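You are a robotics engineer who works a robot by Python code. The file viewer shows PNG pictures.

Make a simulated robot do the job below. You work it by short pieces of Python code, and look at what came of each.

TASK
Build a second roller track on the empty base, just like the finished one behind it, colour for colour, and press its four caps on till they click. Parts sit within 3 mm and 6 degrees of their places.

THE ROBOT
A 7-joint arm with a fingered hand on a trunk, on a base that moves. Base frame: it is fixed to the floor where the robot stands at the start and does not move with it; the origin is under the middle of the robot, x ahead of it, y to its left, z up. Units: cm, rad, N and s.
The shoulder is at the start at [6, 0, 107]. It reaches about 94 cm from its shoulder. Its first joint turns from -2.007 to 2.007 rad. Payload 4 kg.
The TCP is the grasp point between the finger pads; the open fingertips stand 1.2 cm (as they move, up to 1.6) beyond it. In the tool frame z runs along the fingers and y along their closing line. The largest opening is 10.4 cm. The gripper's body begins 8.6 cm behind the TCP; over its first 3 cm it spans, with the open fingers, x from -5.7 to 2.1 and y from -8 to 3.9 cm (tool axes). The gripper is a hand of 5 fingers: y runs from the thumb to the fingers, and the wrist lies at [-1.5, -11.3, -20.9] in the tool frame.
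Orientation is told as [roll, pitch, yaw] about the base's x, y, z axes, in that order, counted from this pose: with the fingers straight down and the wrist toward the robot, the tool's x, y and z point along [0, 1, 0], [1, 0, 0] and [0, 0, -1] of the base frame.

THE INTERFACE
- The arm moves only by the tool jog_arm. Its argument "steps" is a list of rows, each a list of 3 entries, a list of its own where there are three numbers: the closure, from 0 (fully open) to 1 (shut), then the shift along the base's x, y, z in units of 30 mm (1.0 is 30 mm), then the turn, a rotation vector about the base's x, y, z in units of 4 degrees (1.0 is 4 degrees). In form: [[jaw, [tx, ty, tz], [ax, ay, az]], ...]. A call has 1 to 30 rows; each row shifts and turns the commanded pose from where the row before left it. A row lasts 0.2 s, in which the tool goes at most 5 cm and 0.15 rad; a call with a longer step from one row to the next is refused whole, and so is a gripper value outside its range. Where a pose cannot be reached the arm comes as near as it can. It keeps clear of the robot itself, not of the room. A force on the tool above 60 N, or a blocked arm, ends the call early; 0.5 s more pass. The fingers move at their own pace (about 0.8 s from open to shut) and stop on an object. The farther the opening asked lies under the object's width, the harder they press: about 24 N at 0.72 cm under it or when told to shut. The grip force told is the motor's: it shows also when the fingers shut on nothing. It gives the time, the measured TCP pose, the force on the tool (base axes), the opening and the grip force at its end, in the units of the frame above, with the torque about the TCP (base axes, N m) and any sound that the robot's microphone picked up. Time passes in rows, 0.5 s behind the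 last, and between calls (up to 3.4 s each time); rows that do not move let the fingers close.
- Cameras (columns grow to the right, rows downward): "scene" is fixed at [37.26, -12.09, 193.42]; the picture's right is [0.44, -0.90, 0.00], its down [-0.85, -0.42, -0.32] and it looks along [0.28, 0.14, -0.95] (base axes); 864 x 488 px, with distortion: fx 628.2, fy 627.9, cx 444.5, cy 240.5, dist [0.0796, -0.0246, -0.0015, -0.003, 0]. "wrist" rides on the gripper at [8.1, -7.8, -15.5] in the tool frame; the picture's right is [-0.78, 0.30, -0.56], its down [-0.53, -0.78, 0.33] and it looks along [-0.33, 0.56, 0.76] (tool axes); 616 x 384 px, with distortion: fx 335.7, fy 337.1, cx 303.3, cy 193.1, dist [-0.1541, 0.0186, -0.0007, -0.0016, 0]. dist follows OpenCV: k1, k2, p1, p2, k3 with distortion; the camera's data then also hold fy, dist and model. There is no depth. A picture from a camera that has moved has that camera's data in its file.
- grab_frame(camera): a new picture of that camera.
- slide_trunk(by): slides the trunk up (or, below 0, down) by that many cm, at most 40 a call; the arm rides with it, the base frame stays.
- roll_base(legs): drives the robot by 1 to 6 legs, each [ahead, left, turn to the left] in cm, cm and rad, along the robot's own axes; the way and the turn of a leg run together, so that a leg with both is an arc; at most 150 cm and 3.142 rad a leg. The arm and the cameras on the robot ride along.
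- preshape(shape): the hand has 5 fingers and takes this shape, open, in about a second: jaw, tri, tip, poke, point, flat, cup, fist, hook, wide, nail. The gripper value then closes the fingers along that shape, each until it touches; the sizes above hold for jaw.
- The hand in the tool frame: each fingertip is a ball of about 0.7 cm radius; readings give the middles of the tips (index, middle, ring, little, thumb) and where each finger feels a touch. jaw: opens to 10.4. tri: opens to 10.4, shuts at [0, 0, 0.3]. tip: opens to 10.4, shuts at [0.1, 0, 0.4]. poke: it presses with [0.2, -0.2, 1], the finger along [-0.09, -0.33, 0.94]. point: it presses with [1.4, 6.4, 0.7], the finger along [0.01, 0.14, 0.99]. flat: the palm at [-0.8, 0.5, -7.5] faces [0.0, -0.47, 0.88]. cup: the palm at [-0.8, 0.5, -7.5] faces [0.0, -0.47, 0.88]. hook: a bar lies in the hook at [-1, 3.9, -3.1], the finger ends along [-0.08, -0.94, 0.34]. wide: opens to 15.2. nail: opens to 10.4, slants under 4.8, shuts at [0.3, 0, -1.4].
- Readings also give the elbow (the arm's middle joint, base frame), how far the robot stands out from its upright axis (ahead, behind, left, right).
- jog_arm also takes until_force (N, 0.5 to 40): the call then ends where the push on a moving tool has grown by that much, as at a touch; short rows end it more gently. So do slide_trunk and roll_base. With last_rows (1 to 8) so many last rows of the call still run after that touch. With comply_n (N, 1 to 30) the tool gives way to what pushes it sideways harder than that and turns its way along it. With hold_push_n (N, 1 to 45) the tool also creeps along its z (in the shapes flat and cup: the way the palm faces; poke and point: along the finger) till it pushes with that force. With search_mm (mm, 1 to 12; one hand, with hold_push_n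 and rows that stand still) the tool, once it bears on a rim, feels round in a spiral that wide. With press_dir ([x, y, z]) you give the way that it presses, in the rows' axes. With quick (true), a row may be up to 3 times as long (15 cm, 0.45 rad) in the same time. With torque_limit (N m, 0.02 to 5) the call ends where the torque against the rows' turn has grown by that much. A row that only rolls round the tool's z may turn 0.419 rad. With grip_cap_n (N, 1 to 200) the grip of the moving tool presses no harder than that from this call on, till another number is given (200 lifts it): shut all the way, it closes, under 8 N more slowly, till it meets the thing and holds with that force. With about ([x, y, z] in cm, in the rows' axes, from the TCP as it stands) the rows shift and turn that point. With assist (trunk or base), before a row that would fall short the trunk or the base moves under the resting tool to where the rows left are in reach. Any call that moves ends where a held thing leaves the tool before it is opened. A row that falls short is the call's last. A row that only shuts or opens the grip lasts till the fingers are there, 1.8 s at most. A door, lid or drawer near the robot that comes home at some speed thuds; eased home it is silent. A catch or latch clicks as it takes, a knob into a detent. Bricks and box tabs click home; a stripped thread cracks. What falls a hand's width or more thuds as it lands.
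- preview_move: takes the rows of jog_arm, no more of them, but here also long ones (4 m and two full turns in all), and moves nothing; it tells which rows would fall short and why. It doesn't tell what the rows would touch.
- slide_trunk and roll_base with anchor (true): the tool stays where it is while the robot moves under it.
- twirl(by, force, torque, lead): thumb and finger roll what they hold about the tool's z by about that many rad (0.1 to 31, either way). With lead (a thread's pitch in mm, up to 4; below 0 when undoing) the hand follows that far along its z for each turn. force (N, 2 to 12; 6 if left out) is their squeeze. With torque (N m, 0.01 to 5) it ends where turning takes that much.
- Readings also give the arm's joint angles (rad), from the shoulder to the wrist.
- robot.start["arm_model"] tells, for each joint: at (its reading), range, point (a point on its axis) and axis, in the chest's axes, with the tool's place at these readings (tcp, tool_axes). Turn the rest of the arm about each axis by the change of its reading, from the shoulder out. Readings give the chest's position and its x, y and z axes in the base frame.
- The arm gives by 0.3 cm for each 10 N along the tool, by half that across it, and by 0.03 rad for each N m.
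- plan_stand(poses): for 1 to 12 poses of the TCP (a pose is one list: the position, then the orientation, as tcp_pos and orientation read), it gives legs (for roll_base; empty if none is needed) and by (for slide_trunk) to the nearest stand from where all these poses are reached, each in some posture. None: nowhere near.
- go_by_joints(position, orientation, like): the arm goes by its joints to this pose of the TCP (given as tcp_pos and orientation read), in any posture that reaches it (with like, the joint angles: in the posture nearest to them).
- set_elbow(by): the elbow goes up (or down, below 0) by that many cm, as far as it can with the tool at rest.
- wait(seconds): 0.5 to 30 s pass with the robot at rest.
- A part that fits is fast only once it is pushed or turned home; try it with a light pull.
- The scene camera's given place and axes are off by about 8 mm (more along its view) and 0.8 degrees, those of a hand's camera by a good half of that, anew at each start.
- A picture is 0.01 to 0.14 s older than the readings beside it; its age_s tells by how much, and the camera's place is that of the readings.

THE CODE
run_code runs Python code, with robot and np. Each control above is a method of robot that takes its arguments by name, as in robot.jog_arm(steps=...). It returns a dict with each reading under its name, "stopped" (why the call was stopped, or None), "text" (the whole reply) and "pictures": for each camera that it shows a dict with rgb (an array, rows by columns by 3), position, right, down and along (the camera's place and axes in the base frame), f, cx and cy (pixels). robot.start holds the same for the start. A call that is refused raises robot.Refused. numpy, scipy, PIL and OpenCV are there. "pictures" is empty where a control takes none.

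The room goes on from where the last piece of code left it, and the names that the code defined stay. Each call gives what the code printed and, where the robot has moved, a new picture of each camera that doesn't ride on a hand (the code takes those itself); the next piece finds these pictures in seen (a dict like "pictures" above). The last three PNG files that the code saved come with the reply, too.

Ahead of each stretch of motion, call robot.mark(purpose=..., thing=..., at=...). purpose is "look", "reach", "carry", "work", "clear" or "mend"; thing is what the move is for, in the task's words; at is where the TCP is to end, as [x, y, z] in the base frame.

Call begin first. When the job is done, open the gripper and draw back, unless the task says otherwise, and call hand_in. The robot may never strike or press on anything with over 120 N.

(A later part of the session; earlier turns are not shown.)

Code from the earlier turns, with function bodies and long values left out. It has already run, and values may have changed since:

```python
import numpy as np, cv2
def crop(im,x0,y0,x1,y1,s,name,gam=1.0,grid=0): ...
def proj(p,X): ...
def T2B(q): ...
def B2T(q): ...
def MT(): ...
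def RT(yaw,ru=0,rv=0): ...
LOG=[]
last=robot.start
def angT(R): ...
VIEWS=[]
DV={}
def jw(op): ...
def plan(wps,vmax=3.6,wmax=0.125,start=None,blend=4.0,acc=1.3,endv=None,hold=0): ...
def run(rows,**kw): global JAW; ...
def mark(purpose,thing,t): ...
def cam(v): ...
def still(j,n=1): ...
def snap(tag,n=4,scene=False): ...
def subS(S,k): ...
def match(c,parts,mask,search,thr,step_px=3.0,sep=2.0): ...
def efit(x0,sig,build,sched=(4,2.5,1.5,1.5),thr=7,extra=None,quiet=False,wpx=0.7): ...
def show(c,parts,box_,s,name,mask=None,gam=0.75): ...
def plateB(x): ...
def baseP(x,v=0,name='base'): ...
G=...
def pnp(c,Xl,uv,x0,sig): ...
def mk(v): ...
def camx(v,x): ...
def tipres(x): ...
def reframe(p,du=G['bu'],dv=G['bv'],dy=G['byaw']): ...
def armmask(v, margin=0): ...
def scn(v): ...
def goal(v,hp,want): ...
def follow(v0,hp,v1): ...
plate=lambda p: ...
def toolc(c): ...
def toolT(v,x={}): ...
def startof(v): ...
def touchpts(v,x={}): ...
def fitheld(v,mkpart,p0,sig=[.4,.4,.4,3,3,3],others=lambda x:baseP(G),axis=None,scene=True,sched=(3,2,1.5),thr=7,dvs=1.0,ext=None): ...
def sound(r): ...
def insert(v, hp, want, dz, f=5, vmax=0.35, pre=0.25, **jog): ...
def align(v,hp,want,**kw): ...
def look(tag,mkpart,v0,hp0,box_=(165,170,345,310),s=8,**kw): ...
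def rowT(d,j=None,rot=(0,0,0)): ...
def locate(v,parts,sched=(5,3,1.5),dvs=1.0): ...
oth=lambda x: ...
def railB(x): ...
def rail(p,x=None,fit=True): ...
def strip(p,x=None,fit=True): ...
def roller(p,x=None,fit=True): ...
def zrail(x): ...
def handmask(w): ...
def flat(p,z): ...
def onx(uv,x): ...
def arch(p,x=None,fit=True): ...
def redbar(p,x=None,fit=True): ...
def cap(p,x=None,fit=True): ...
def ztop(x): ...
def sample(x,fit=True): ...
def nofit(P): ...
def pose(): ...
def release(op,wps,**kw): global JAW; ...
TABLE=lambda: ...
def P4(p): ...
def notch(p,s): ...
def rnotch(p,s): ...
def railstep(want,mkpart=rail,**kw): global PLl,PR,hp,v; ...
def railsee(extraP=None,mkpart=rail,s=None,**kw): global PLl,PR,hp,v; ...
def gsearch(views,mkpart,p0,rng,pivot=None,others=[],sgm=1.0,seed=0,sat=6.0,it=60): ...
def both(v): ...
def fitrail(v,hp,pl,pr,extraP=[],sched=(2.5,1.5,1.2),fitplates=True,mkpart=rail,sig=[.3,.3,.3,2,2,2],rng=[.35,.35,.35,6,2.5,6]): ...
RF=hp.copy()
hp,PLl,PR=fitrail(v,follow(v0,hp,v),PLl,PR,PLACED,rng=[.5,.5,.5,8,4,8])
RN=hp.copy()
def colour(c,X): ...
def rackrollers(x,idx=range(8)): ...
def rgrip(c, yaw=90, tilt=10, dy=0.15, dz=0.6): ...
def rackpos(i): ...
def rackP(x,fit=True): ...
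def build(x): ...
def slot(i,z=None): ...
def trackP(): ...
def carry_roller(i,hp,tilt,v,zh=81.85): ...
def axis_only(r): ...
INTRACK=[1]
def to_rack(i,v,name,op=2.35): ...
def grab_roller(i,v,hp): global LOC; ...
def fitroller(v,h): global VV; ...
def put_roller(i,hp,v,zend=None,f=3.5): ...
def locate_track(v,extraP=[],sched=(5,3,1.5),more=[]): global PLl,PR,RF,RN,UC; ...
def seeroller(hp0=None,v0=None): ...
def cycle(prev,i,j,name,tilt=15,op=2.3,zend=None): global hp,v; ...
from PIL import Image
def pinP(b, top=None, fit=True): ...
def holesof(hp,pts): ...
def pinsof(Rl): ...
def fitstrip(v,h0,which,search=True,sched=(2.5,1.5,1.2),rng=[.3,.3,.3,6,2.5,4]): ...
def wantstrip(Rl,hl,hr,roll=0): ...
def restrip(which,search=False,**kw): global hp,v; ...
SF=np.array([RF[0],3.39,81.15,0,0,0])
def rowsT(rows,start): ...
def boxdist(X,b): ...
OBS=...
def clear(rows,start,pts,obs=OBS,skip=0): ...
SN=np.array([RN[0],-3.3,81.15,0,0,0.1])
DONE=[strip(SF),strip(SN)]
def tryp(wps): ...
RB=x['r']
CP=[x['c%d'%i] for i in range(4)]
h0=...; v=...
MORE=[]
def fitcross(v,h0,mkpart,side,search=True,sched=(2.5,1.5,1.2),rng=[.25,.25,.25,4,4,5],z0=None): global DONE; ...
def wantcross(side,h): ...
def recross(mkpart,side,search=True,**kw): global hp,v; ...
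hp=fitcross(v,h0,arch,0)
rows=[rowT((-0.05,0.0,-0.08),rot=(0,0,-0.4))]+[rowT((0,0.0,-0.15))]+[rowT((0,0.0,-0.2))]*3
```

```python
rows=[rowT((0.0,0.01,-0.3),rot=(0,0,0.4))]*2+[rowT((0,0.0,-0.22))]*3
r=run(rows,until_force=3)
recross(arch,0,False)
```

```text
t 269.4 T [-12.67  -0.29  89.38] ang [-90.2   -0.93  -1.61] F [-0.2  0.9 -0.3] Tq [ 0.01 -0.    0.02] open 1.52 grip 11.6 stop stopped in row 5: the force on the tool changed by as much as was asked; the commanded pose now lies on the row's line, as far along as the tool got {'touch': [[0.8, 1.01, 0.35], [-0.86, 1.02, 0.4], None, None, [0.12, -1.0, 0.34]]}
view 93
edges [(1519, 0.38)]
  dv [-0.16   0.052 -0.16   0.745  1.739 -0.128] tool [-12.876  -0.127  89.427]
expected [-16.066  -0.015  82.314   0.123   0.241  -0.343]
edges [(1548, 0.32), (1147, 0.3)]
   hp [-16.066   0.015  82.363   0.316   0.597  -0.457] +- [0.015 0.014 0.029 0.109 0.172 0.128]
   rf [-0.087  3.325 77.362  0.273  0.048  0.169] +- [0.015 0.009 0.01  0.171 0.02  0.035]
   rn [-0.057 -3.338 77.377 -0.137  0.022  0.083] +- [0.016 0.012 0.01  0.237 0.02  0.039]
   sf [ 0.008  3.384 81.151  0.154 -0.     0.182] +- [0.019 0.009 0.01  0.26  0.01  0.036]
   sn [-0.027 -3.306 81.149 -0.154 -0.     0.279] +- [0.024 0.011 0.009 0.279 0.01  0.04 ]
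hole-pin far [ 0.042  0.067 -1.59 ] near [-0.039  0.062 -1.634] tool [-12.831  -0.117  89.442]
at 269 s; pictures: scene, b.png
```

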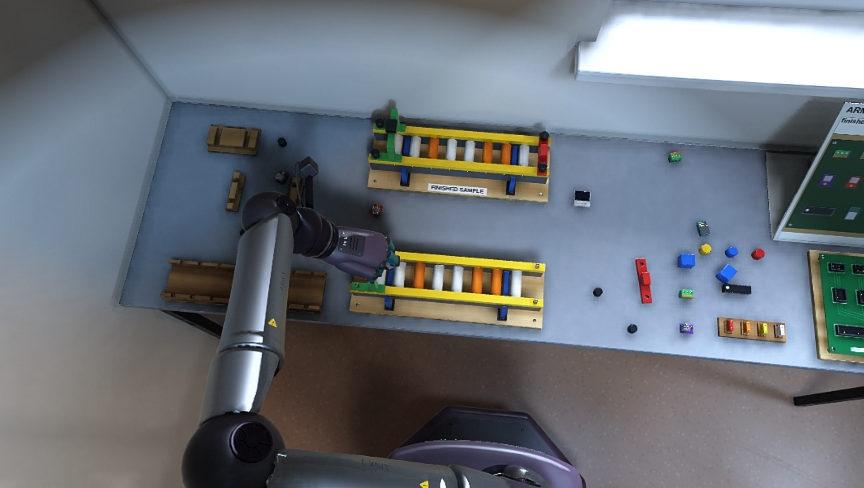

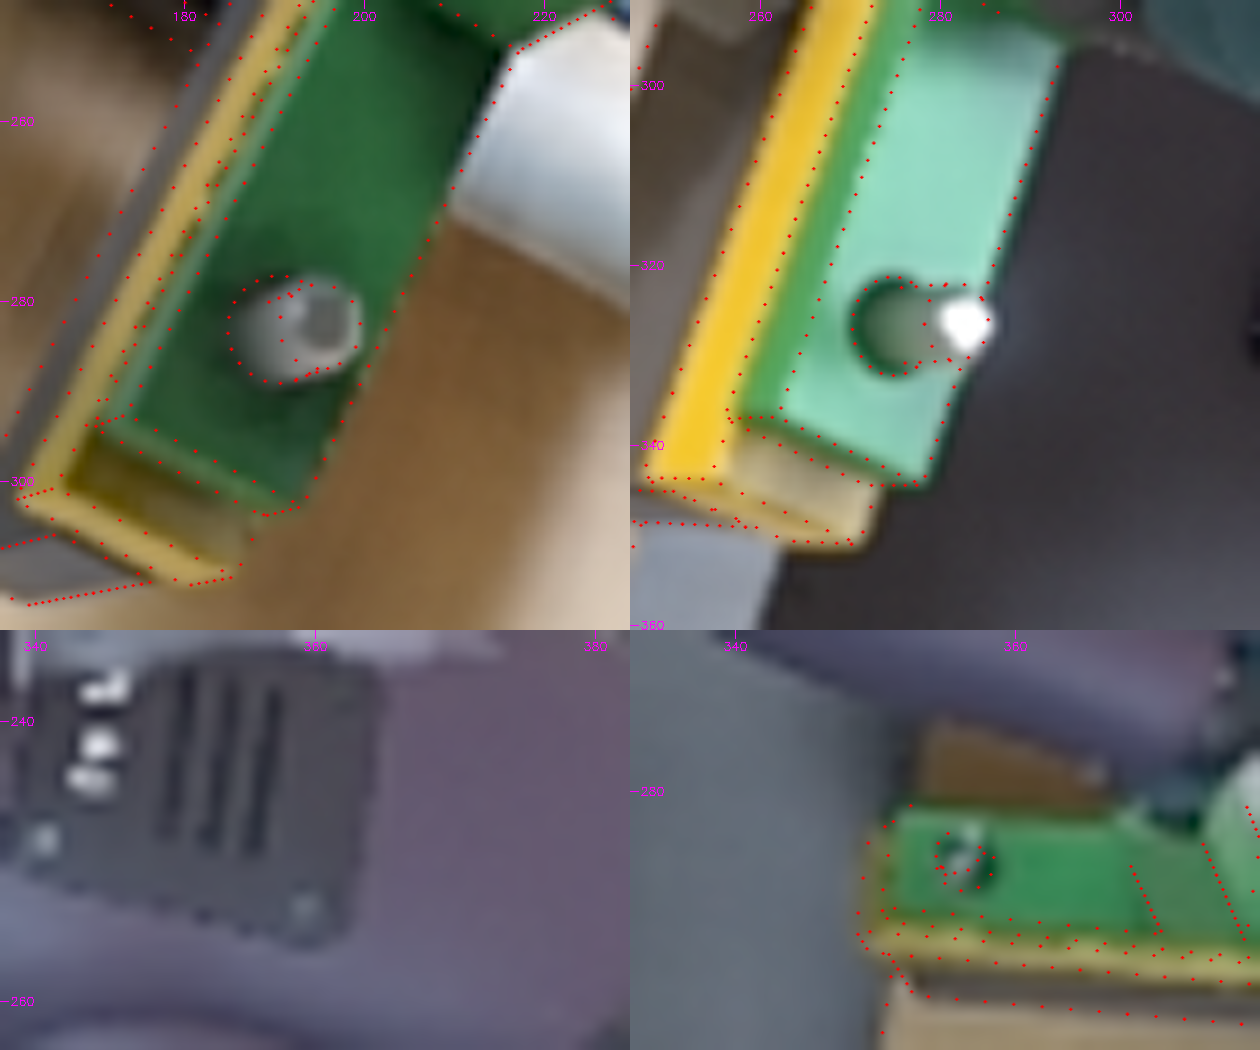

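```python
ARD=np.r_[hp[:2],82.32,0,0,hp[5]]; MORE=[arch(ARD)]
p,R=toolT(v); t=holesof(RB,[(0,0,1.72+0.35)])[0]; Rg=RT(RB[5]-90)
mark('clear','green arch',(p[0],p[1],92.5))
wps=[((p[0],p[1],93.2),RT(-90),None,2.2),((t[0]-14,t[1]-1,91.5),Rg,jw(2.7),8),((t[0],t[1],84),Rg,jw(2.7),5),(t+[0,0,2.4],Rg,jw(2.7))]
rows=release(2.9,wps,start=startof(v)); print(len(rows))
OBS['arch']=(-14,-11.8,-4,4,82,89.75)
tips=[(0,-2.6,1.25),(0,-2.2,1.0),(.9,2.2,1.1),(-.9,2.2,1.1),(0,-4.5,-4)]; clear(rows,startof(v),tips,skip=16)
mark('reach','red bar',t); r=run(rows); print(sound(r))
snap('redabove',4,True); v=len(VIEWS)-1
k='_dv%d'%v; am=armmask(v)
x=efit({'a':RB,k:np.zeros(6)},{'a':[.04,.04,.001,.001,.001,1],k:[.1,.1,.1,.003,.003,.003]},lambda x:[(camx(v,x),[redbar(x['a']),cap(CP[0]),cap(CP[1])],mk(v))],sched=(6,3,1.5))
DV[v]=x[k]; print(toolT(v)[0])
show(cam(v),[redbar(x['a']),cap(CP[0]),cap(CP[1])],(0,0,616,384),2,'a.png',mk(v),0.8)
```

```text
21
  sample   21.89 at row 14.5 [27.8  4.4 89.1]
  sample2  17.56 at row 11.8 [18.4  3.5 91.6]
  sarch    21.52 at row 4.2 [-8.3  0.4 93. ]
  track    7.57 at row 12.8 [21.9  3.9 91. ]
  pinsL    9.00 at row 4.2 [-8.3  0.4 93. ]
  pinsR    6.18 at row 12.2 [20.1  3.7 91.4]
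  rack     20.86 at row 4.2 [-8.3  0.4 93. ]
  wall     30.93 at row 19.0 [37.8  5.2 79.7]
  arch     2.18 at row 4.2 [-8.3  0.4 93. ]
t 274.9 T [37.97  5.05 77.36] ang [-81.89   0.01   0.3 ] F [ 0.7 -0.2 -1.2] Tq [-0.   -0.06 -0.02] open 2.77 grip 0.0 stop None {}
[]
view 94
edges [(200, 0.38)]
   a [37.781  5.165 73.027 -0.    -0.     8.012] +- [0.025 0.028 0.001 0.001 0.001 0.238]
[37.868  5.109 77.475]
at 275 s; pictures: scene, a.png
```

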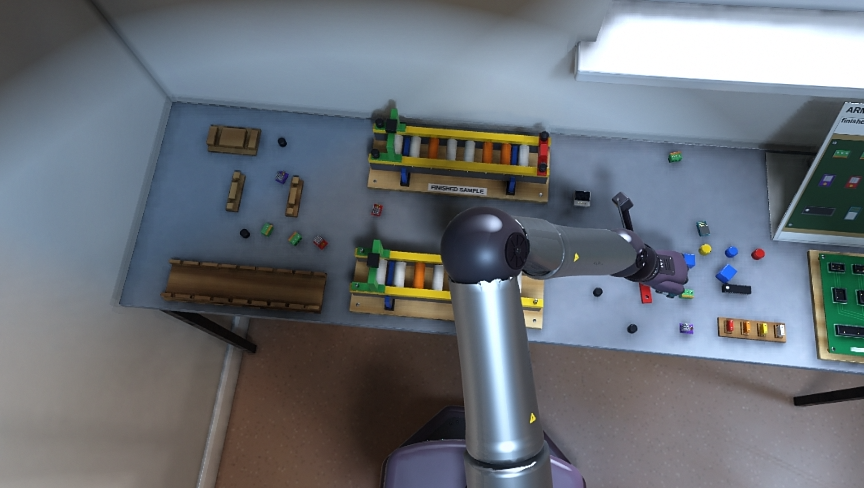

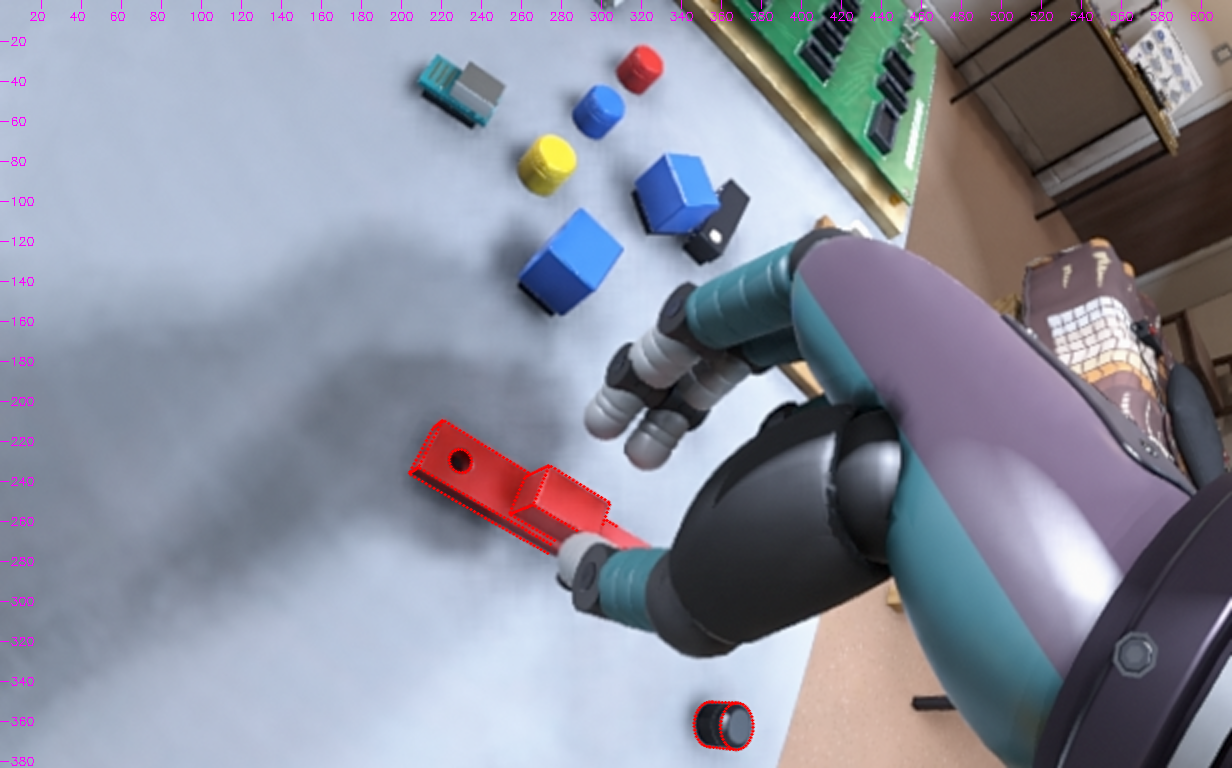

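```python
RB=x['a']; crop(cam(v),335,340,395,384,14,'b.png',0.55)
t=holesof(RB,[(0.08,0,1.72+0.35)])[0]; Rg=RT(RB[5]-90)
r=run(plan([(t+[0,0,1.3],Rg,jw(2.6),0.5),(t,Rg,jw(2.4))],start=startof(v),vmax=0.6,acc=0.6),until_force=3)
snap('redpre',3,False); v=len(VIEWS)-1
locate(v,[redbar(RB),cap(CP[0]),cap(CP[1])]); p,R=toolT(v); d=t-p; print(d)
if np.linalg.norm(d)<0.4:
    r=run(([rowT(d)] if np.linalg.norm(d)>0.12 else [])+still(1.0),grip_cap_n=11)
    snap('redgrip',4,True); v=len(VIEWS)-1
    hp,VV=fitheld(v,redbar,RB,sig=[.2,.2,.03,1,1,2],others=lambda x:[cap(CP[0]),cap(CP[1])],sched=(5,3,1.5))
    print(touchpts(v)); print(last['fingertips'])
    show(cam(v),VV[0][1],(160,130,440,370),4,'a.png',mk(v),0.8)
```

```text
t 277.2 T [37.9   5.08 74.91] ang [-81.92  -0.05  -0.25] F [0.5 0.5 0.1] Tq [-0.02 -0.02  0.02] open 2.46 grip 0.0 stop None {}
view 95
edges [(213, 0.39)]
  dv [-0.053  0.004 -0.14   0.908  0.857 -1.806] tool [37.762  5.162 74.99 ]
[0.099 0.014 0.107]
t 278.6 T [38.05  5.11 75.03] ang [-81.95  -0.05  -0.23] F [ 0.4  0.1 -0.2] Tq [-0.02 -0.   -0.02] open 0.91 grip 11.0 stop None {'touch': [[0.91, 0.58, 0.46], [-0.81, 0.52, 0.41], None, None, [-0.03, -0.77, 0.31]]}
view 96
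edges [(163, 0.29), (29, 0.36)]
   hp [37.722  5.157 73.019 -0.735 -0.491  4.043] +- [0.029 0.04  0.028 0.521 0.579 0.368]
  dv [-0.05   0.01  -0.099  0.67   0.934 -0.652] touch [] tool [37.882  5.183 75.035]
[array([38.33 ,  6.165, 74.576]), array([38.511,  4.453, 74.627]), array([37.124,  5.046, 74.722])]
[[0.87, 1.06, 0.43], [-0.84, 1.02, 0.39], [-2.53, -0.76, -5.82], [-3.57, -0.79, -6.43], [0.15, -1.25, 0.26]]
at 279 s; pictures: scene, b.png, a.png
```

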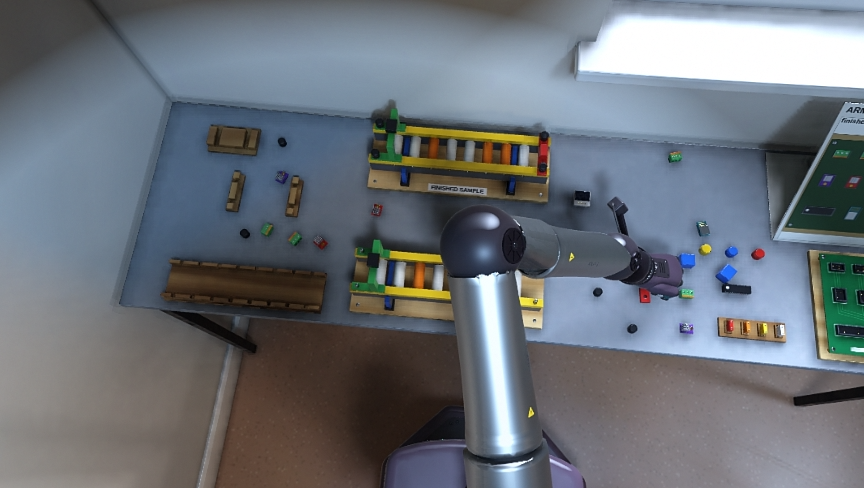

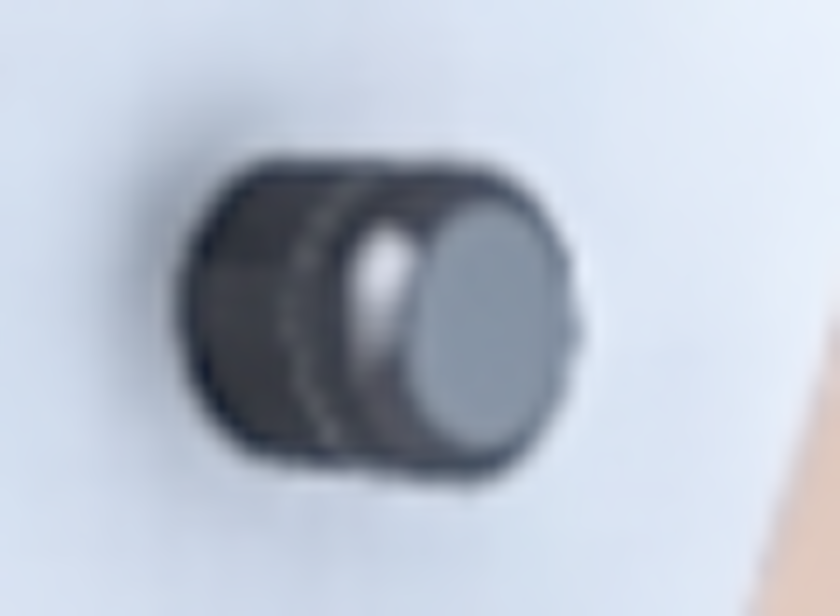

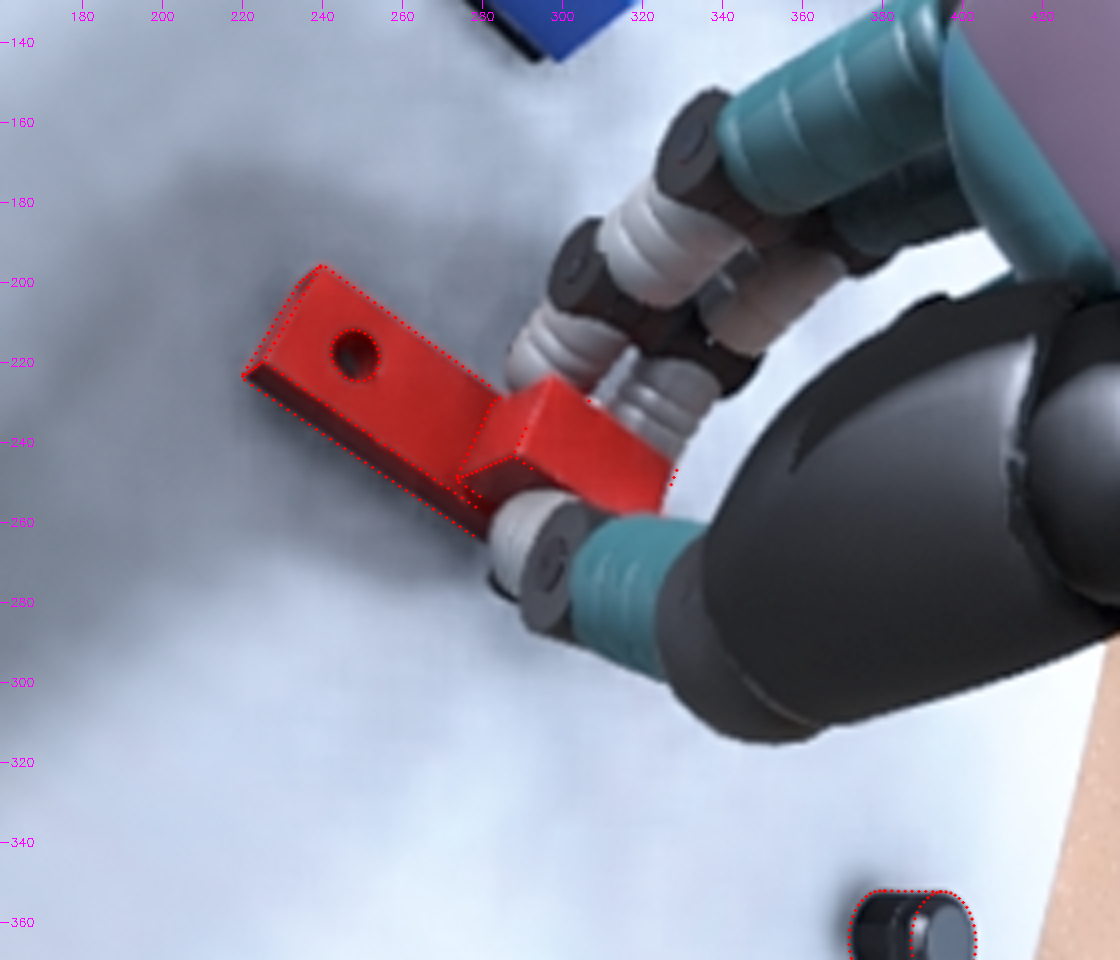

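```python
p,R=toolT(v)
bpts=(holesof(hp,[(a,b,0) for a in(-.86,.86) for b in np.linspace(-4.35,4.35,19)])-p)@R
want=wantcross(1,0.6); want[5]-=2; t,Rn=goal(v,hp,want); print(want,t,angT(Rn))
wps=[((p[0]-0.3,p[1],81.5),MT().T@R,None,4),((28,2.3,88.3),Rn,None,5),((t[0]+0.7,t[1],88.2),Rn,None,1.5),(t,Rn,None)]
rows=plan(wps,start=startof(v),vmax=3.0,acc=0.9,wmax=0.11); print(len(rows)); clear(rows,startof(v),bpts,{k:OBS[k] for k in('track','pinsR')})
txt=robot.preview_move(steps=rows)['text'].split('\nfingertips')[0]; print(txt)
if 'every row' in txt:
    mark('carry','red bar',t-[0,0,2.3]); r=run(rows); print(sound(r))
    recross(redbar,1,True,rng=[.25,.25,.2,3,4,7])
    show(cam(v),VV[0][1],(0,0,616,384),2,'a.png',mk(v),0.8)
```

```text
[15.932  0.021 84.555  0.     0.    -1.762] [16.109  0.004 86.57 ] [-87.774   0.717   0.268]
14
  track    2.16 at row 14.0 [16.1  0.  86.6]
  pinsR    0.58 at row 14.0 [16.1  0.  86.6]
every row is in reach
t 281.9 T [16.15 -0.03 86.66] ang [-87.58   0.58   0.2 ] F [ 0.4 -0.4  0.4] Tq [ 0.01 -0.    0.03] open 0.83 grip 11.4 stop None {'touch': [[0.93, 0.58, 0.42], [-0.75, 0.5, 0.42], None, None, [0.03, -0.82, 0.36]]}
[]
view 97
edges [(594, 0.33)]
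  dv [-0.167  0.108 -0.156 -0.506 -0.855 -0.876] tool [15.93   0.133 86.733]
expected [15.757  0.145 84.718 -0.128 -0.132 -1.648]
search -0.831 from -0.823 [-0.    0.02 -0.    0.04  0.2   0.83]
edges [(614, 0.22), (911, 0.3)]
   hp [15.759  0.175 84.732  0.26   0.805 -0.574] +- [0.027 0.023 0.055 0.611 0.496 0.336]
   rf [-0.078  3.322 77.362  0.453  0.047  0.155] +- [0.042 0.014 0.01  0.421 0.02  0.049]
   rn [-0.033 -3.331 77.377 -0.176  0.023  0.089] +- [0.03  0.02  0.01  0.777 0.02  0.056]
   sf [ 0.005  3.392 81.15   0.144  0.     0.133] +- [0.026 0.016 0.01  0.247 0.01  0.065]
   sn [-0.029 -3.313 81.149 -0.138 -0.     0.264] +- [0.067 0.027 0.01  0.275 0.01  0.115]
hole-pin far [-0.135  0.161  0.803] near [-0.244  0.162  0.751] tool [15.949  0.136 86.742]
at 282 s; pictures: scene, b.png, a.png
```

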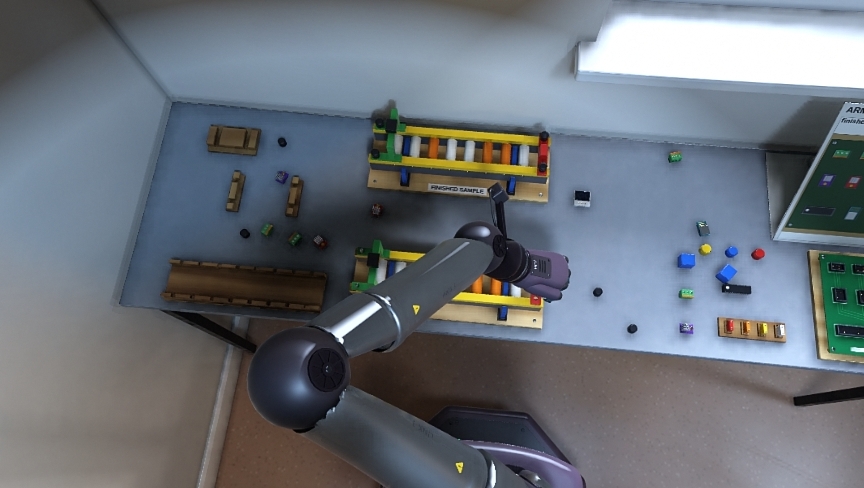

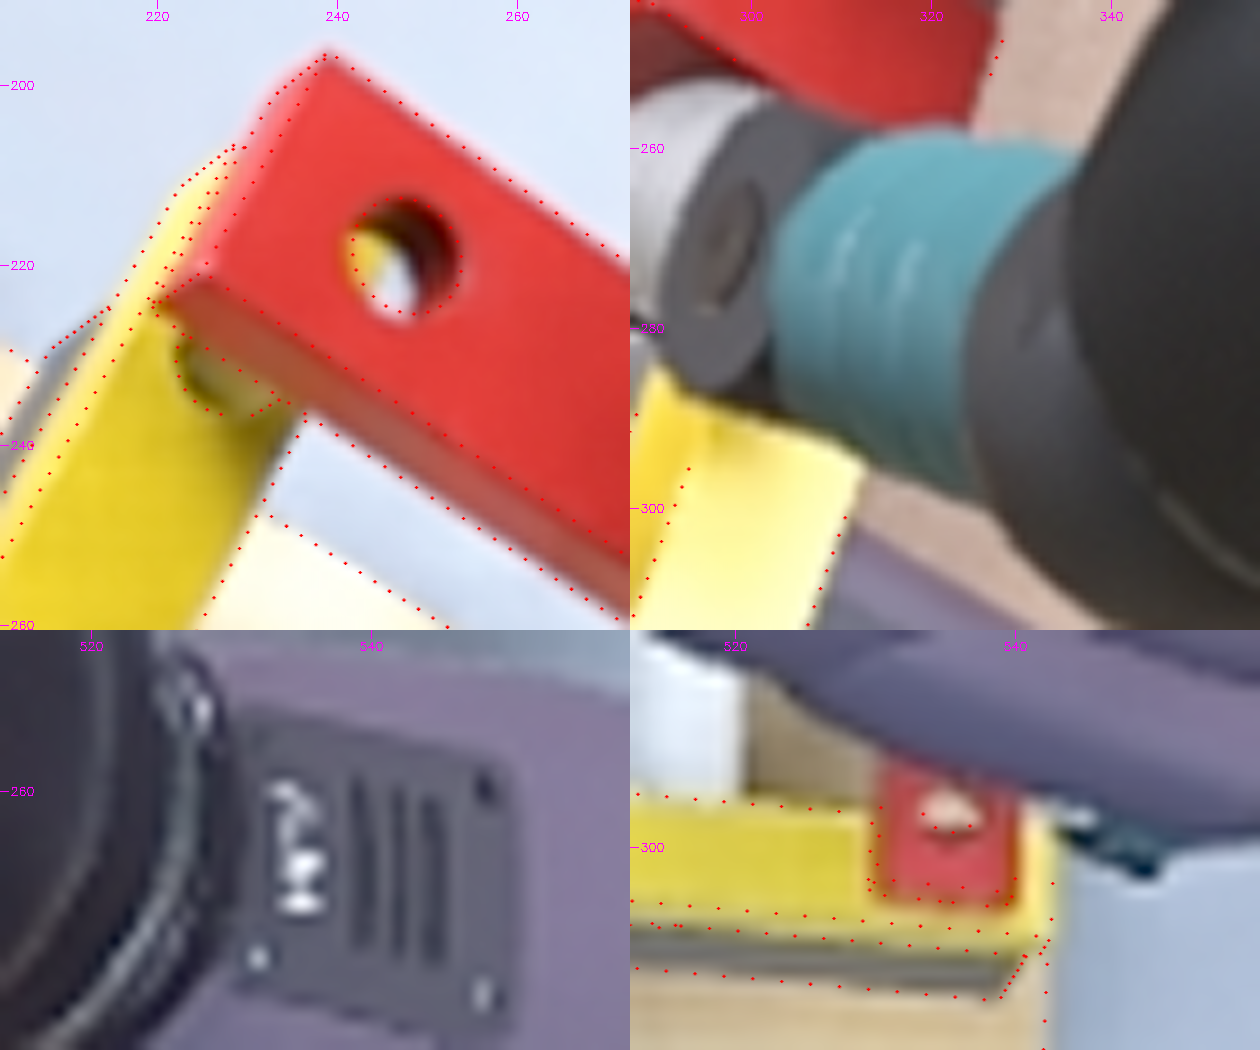

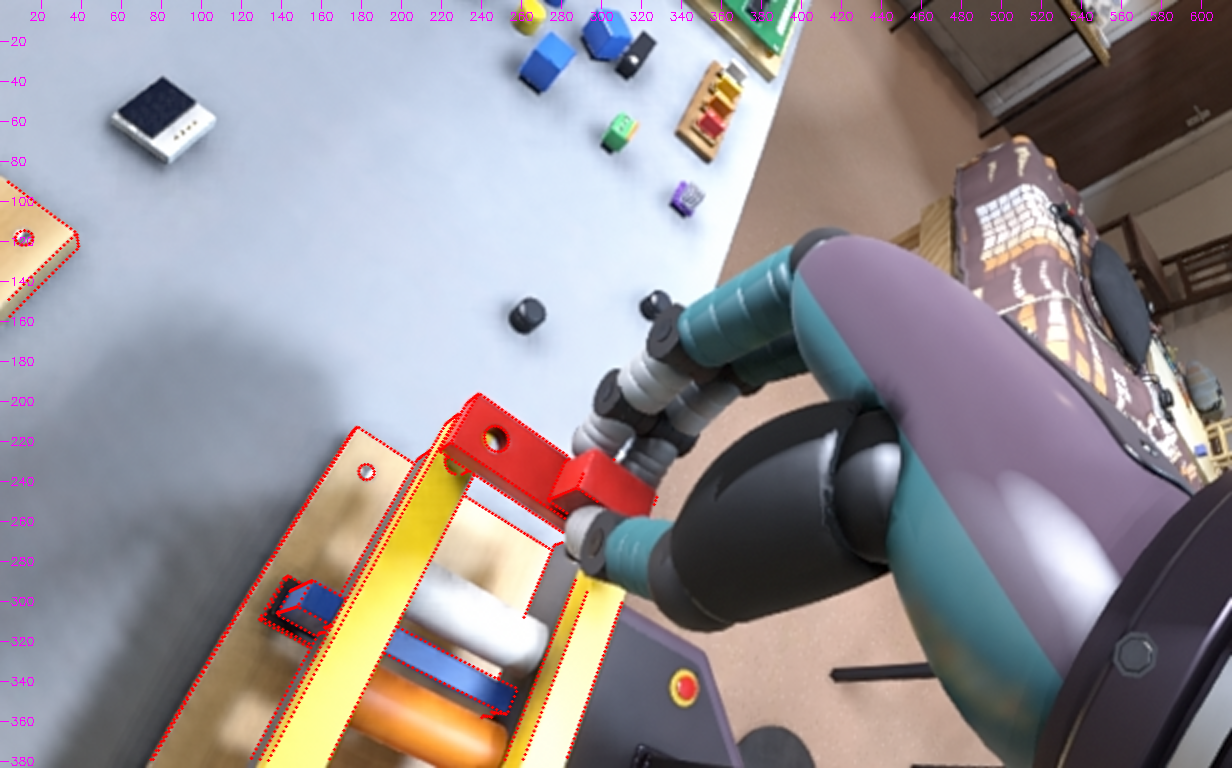

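```python
r=align(v,hp,wantcross(1,0.25),vmax=0.4,acc=0.4,wmax=0.025)
recross(redbar,1,True,rng=[.15,.15,.15,2,2,2])
```

```text
t 283.0 T [16.33 -0.19 86.05] ang [-86.68   0.23  -0.75] F [ 0.  -0.2 -0.7] Tq [ 0.01 -0.03 -0.02] open 0.83 grip 11.1 stop None {'touch': [[0.89, 0.6, 0.38], [-0.83, 0.49, 0.43], None, None, [0.02, -0.85, 0.33]]}
view 98
edges [(632, 0.35)]
  dv [-0.08   0.017 -0.305  0.102 -2.592  0.488] tool [16.125 -0.068 86.212]
expected [15.967 -0.046 84.198 -0.134 -0.12   0.328]
search -0.826 from -0.826 [-0.01  0.   -0.01  0.21  0.03 -0.06]
edges [(690, 0.26), (910, 0.3)]
   hp [15.991 -0.042 84.193 -0.01   0.099  0.4  ] +- [0.029 0.021 0.054 0.584 0.492 0.337]
   rf [-0.067  3.313 77.362  0.574  0.047  0.14 ] +- [0.04  0.014 0.01  0.402 0.02  0.049]
   rn [-0.051 -3.338 77.377 -0.111  0.023  0.092] +- [0.027 0.02  0.01  0.777 0.02  0.056]
   sf [ 0.     3.392 81.148  0.162  0.     0.089] +- [0.025 0.015 0.01  0.244 0.01  0.063]
   sn [-0.029 -3.313 81.15  -0.133 -0.     0.249] +- [0.08  0.027 0.01  0.272 0.01  0.113]
hole-pin far [ 0.03  -0.03   0.249] near [ 0.062 -0.041  0.228] tool [16.156 -0.07  86.207]
at 283 s; pictures: scene, b.png
```

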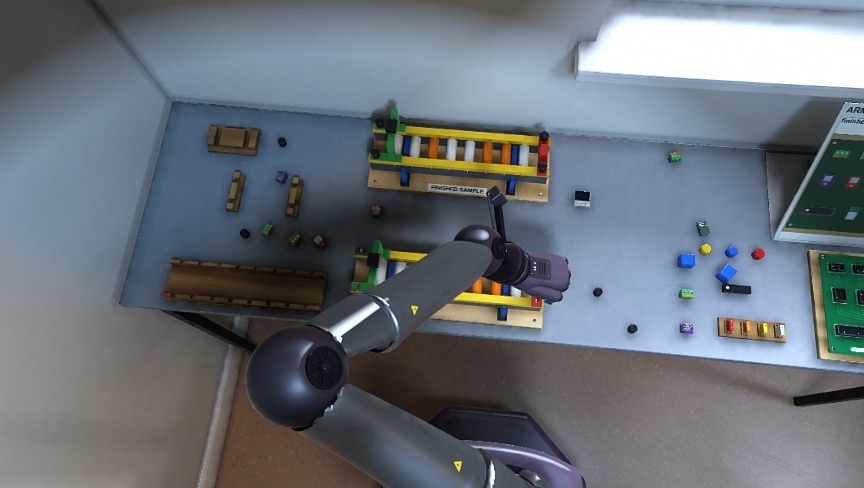

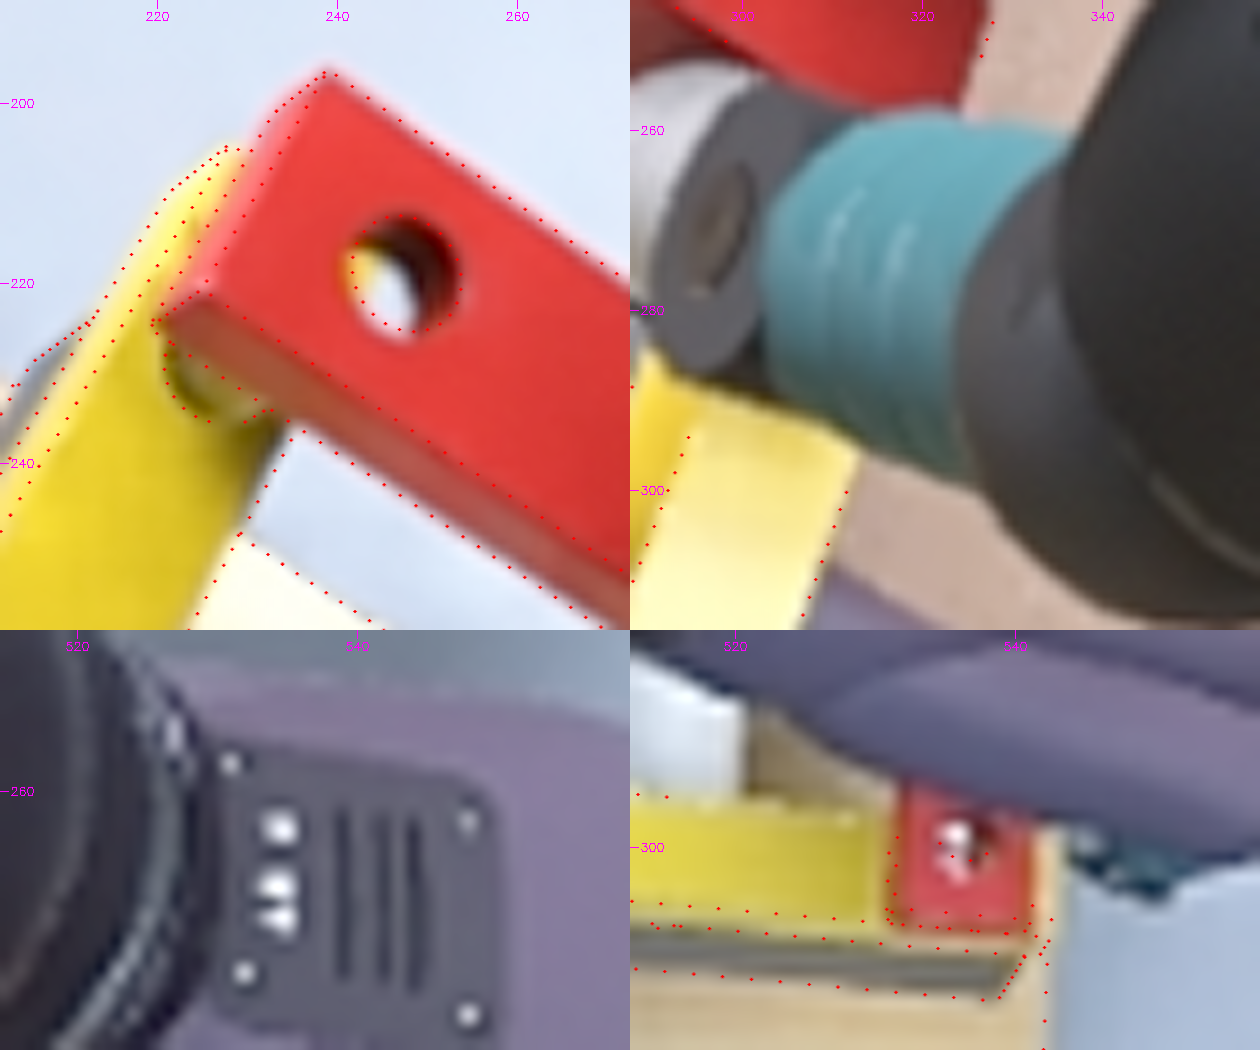

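```python
rows=[rowT((-0.04,0.06,-0.08),rot=(0,0,-0.2))]+[rowT((0,0.0,-0.15))]+[rowT((0,0.0,-0.2))]*3+[rowT((0,0.01,-0.3))]*2+[rowT((0,0.0,-0.2))]*3
r=run(rows,until_force=3)
recross(redbar,1,True,rng=[.2,.2,.3,5,3,3])
```

```text
t 285.8 T [16.22 -0.1  84.37] ang [-86.62   0.17  -0.76] F [-0.2 -0.2 -0.2] Tq [0.02 0.03 0.02] open 0.87 grip 11.1 stop stopped in row 10: the force on the tool changed by as much as was asked; the commanded pose now lies on the row's line, as far along as the tool got {'touch': [[0.94, 0.63, 0.38], [-0.94, 0.48, 0.38], None, None, [0.0, -0.93, 0.28]]}
view 99
edges [(601, 0.37)]
  dv [-0.057  0.082 -0.114 -1.475 -2.106 -2.371] tool [16.042  0.043 84.42 ]
expected [15.881  0.073 82.406  0.053 -0.01   0.42 ]
search -0.808 from -0.797 [-0.04 -0.04  0.07  0.79 -0.51 -0.41]
edges [(605, 0.26), (911, 0.3)]
   hp [15.908  0.019 82.455 -1.125 -1.097 -0.841] +- [0.029 0.021 0.058 0.576 0.567 0.332]
   rf [-0.065  3.327 77.362  0.371  0.046  0.143] +- [0.028 0.013 0.01  0.281 0.02  0.048]
   rn [-0.061 -3.334 77.376 -0.046  0.024  0.102] +- [0.034 0.02  0.01  0.785 0.02  0.056]
   sf [-0.021  3.4   81.147  0.149  0.001  0.092] +- [0.056 0.015 0.01  0.246 0.01  0.064]
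   sn [-0.029 -3.299 81.15  -0.122 -0.     0.223] +- [0.08  0.028 0.01  0.272 0.01  0.121]
hole-pin far [ 0.017 -0.008 -1.553] near [-0.083  0.021 -1.445] tool [16.076  0.056 84.414]
at 286 s; pictures: scene, b.png
```

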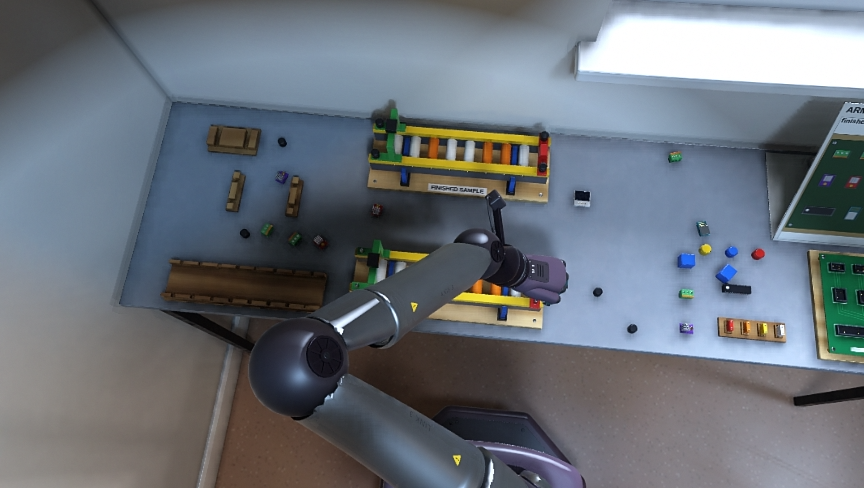

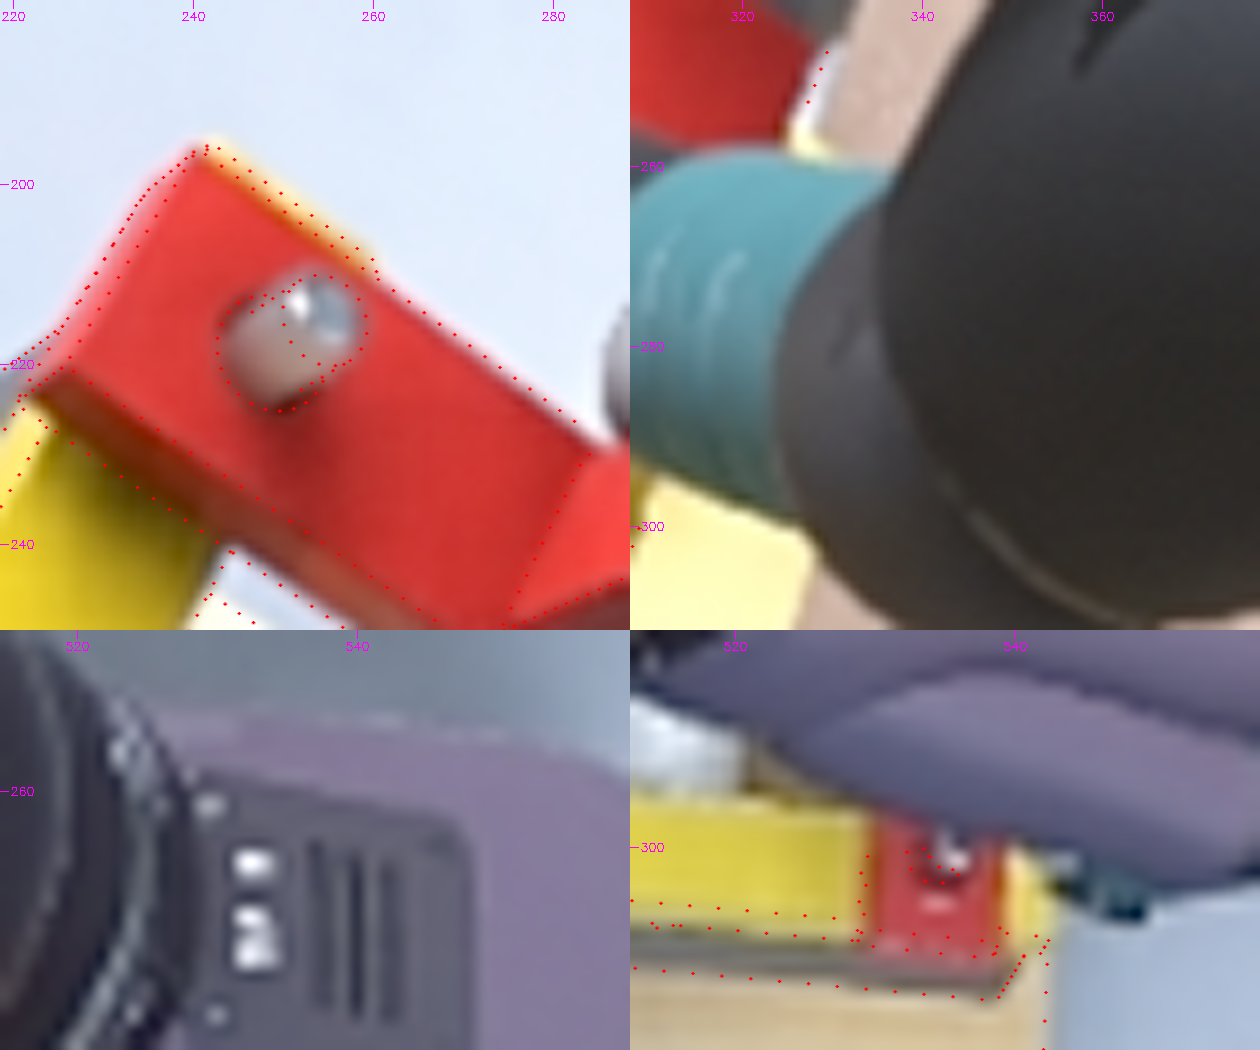

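```python
RBD=np.r_[hp[:2],82.32,0,0,-0.4]; MORE=[arch(ARD),redbar(RBD)]
for i,r in enumerate(LOG):
    if 'force' in r and r.get('clock',0)<125:
        print(i,r['clock'],B2T(r['tcp_pos']).round(1),r['opening'],r['finger_force'],(MT()@np.array(r['force'])).round(1),r.get('mean force'),(r['stopped'] or '')[:20], [l for l in r['text'].split('\n') if 'sound' in l.lower()])
```

```text
0 2.0 [-16.   12.8  97.5] 10.39 0.0 [ 0.7  0.3 -0.1] None  []
1 3.0 [-16.   12.8  97.5] 10.2 0.1 [-0.2  1.  -0.2] None  []
2 7.4 [-44.9  28.3  84.7] 3.63 0.1 [-0.6  0.  -0.2] None  []
3 10.8 [-44.3  27.9  78.2] 3.1 0.0 [ 0.1  0.1 -0.1] None  []
4 12.4 [-44.4  27.9  78.2] 0.32 15.7 [-1.9  0.3  0.4] [-0.05, -0.03, 0.12]  []
5 18.4 [10.9  0.  81.8] 0.21 15.7 [-0.2  0.3 -0.8] None  []
6 19.8 [10.7 -0.1 80.1] 0.2 15.9 [-0.1  0.4  0.1] None  []
7 21.2 [10.7 -0.2 79.7] 0.26 15.5 [0.2 0.5 0.7] None stopped in row 4: th []
8 21.9 [10.6 -0.1 79.9] 0.23 15.8 [0.7 0.4 0.4] None  []
9 23.4 [10.6 -0.1 79.9] 0.17 15.9 [ 0.9 -0.2 -0.5] None  []
10 24.4 [10.7 -0.1 79.9] 0.17 16.3 [ 0.4 -0.6 -0.1] None  []
11 25.5 [10.7 -0.2 79.2] 0.2 16.4 [-1.4 -1.3 -0.6] None  []
12 26.6 [10.7 -0.1 78.5] 0.3 15.8 [ 1.  -1.2  5.1] None  []
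13 30.2 [ 6.2  2.1 85.2] 3.48 0.1 [-0.1 -0.5 -0.4] None  []
14 31.1 [ 6.2  2.1 85.2] 9.59 0.0 [ 0.  -1.1  0. ] None  []
15 38.0 [-51.   28.1  81.3] 3.32 0.1 [-0.5  0.1  0.4] None  []
16 39.5 [-50.4  27.5  78. ] 2.84 0.1 [-0.2 -0.7 -0.4] None  []
17 41.0 [-50.4  27.5  78. ] 0.0 24.3 [-2.6 -0.1  0.8] [-0.15, 0.51, 0.66]  []
18 46.2 [-11.2  -0.5  81. ] 0.0 23.8 [-0.2 -0.2 -0.7] None  []
19 47.8 [-10.8  -0.5  79.5] 0.0 24.0 [ 0.1  0.8 -0.5] None  []
20 49.9 [-11.   -0.5  78.3] 0.0 24.0 [-0.4 -0.   4.5] None  []
21 55.5 [ 5.  16.3 80.2] 2.43 0.1 [-0.8  0.3 -0.4] None  []
22 58.6 [ 5.  16.1 75.5] 2.18 0.1 [ 0.  -0.4  2.3] None stopped in row 6: th []
23 60.5 [ 4.9 16.1 75.4] 1.04 24.0 [ 0.5 -0.8  5.3] None  []
24 63.0 [-0.6  3.3 83. ] 1.01 23.5 [ 0.3  0.1 -2.1] None  []
25 64.5 [-0.4  2.9 82.1] 0.82 23.6 [-0.7  1.3 -2.1] None  []
26 65.7 [-0.3  2.9 81.1] 0.71 24.0 [ 0.5 -0.7 -0.8] None  []
27 67.1 [-0.3  3.  81.1] 0.75 23.8 [-0.4  0.3 -2.2] None  []
28 68.9 [-0.6  2.9 80.9] 0.77 24.9 [-0.6 -0.5 -1.5] None  []
29 71.0 [-0.5  3.1 79.6] 0.75 23.8 [ 0.5 -1.8  3.3] None  []
30 74.8 [ 2.1 11.8 87.7] 2.6 0.1 [-0.1 -0.3 -0.5] None  []
31 77.4 [36.   6.6 87.6] 2.6 0.0 [-0.6  0.7  0.5] None  []
32 80.1 [40.5 27.  78.6] 1.96 0.0 [ 1.4 -0.2  0.4] None  []
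33 82.2 [41.  26.8 75.1] 1.96 0.1 [0.1 0.1 0.2] None  []
34 84.0 [40.9 26.8 75.1] 0.27 24.2 [0.  0.  0.6] [0.16, 0.11, 0.03]  []
35 90.1 [-0.  -3.2 83.4] 0.26 23.8 [-0.8  0.3 -1.6] None  []
36 91.3 [ 0.  -3.5 81.7] 0.29 24.1 [-0.9  0.  -1.9] None  []
37 94.3 [-0.1 -3.6 79.3] 0.32 23.4 [-0.4  0.   4.9] None  []
38 97.8 [-3.8 -2.5 86.7] 2.36 0.0 [ 0.4 -0.5  0. ] None  []
39 98.8 [-3.8 -2.5 86.7] 9.75 0.1 [ 0.2  0.5 -0.3] None  []
40 102.3 [-26.3  -3.1  78.9] 2.58 0.1 [-1.   0.5 -0.5] None  []
41 104.2 [-26.1  -3.   75.5] 2.4 0.0 [ 0.3  1.3 -0.3] None  []
42 105.5 [-26.2  -3.   75.4] 1.52 9.6 [-0.6  0.5  0.9] [-0.28, 0.72, 0.26]  []
43 108.5 [-8.7  0.1 82.3] 1.48 9.1 [-0.2  1.2 -0.9] None  []
44 110.8 [-8.8 -0.2 80.5] 1.48 9.4 [ 0.6  0.2 -0.4] None stopped in row 7: th []
45 114.7 [-29.7  -3.2  77.5] 2.31 0.1 [ 0.1 -0.5 -0.5] None  []
46 116.1 [-29.9  -3.1  75.6] 2.29 0.1 [0.2 0.5 0.6] None  []
47 117.2 [-29.7  -3.1  75.5] 1.2 9.4 [ 0.1 -0.4  0.3] [-0.19, -0.29, 0.28]  []
48 120.6 [-4.9  0.1 82.9] 1.3 9.0 [-0.4 -0.1 -0.5] None  []
49 122.6 [-5.2 -0.1 80.5] 1.29 8.8 [-0.1 -0.2  0.4] None  []
at 286 s; pictures: none, as the robot has not moved
```

```python
def allP(): return trackP()+DONE+MORE
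def capgrip(c,yaw,z=74.36):
    R=RT(yaw); return np.r_[c[:2],z]-MT()@R@np.array([-0.02,0.1,0]),R
def seecap(i,extra=[]):
    global v
    snap('cap',4,True); v=len(VIEWS)-1; k='_dv%d'%v
    others=[cap(CP[j]) for j in ONTABLE if j!=i]
    x=efit({'c':CP[i],k:np.zeros(6)},{'c':[.04,.04,.001,.001,.001,.001],k:[.12,.12,.08,.002,.002,.002]},lambda x:[(camx(v,x),allP()+sample(G)+others+extra+[cap(x['c'])],mk(v))],sched=(6,3,1.5))
    DV[v]=x[k]; print('tool',toolT(v)[0]); show(cam(v),[cap(x['c'])],(220,180,360,320),6,'a.png',mk(v),0.6); return x['c']
ONTABLE=[0,1,2,3]
p,R=toolT(v); t,Rg=capgrip(CP[0],-90)
mark('clear','red bar',(p[0],p[1],87.0))
wps=[((p[0]+0.1,p[1],88.0),RT(-87),None,2.5),((t[0],t[1],87.5),Rg,jw(2.6),5),(t+[0,0,2.2],Rg,jw(2.6))]
rows=release(2.5,wps,start=startof(v)); print(len(rows))
OBS['red']=(15,16.9,-4.4,4.4,82,84.75)
body=tips+[(0,-4.5,-7),(0,-8,-11.6),(0,-15,-20.9),(8.1,-7.8,-13.2)]; clear(rows,startof(v),body,{k:OBS[k] for k in('track','red')},skip=14)
mark('reach','black cap',t); r=run(rows); print(sound(r))
c=seecap(0)
```

```text
11
  track    4.07 at row 3.8 [19.   0.5 87.7]
  red      1.72 at row 3.8 [19.   0.5 87.7]
t 289.1 T [29.02  1.68 76.44] ang [-90.3   -0.07   0.21] F [0.  0.6 0.3] Tq [-0.04 -0.03 -0.02] open 2.52 grip 0.0 stop None {}
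[]
view 100
edges [(70, 0.35)]
   c [28.957  1.986 73.027 -0.    -0.    -0.   ] +- [0.029 0.025 0.001 0.001 0.001 0.001]
tool [28.913  1.812 76.456]
at 289 s; pictures: scene, a.png
```

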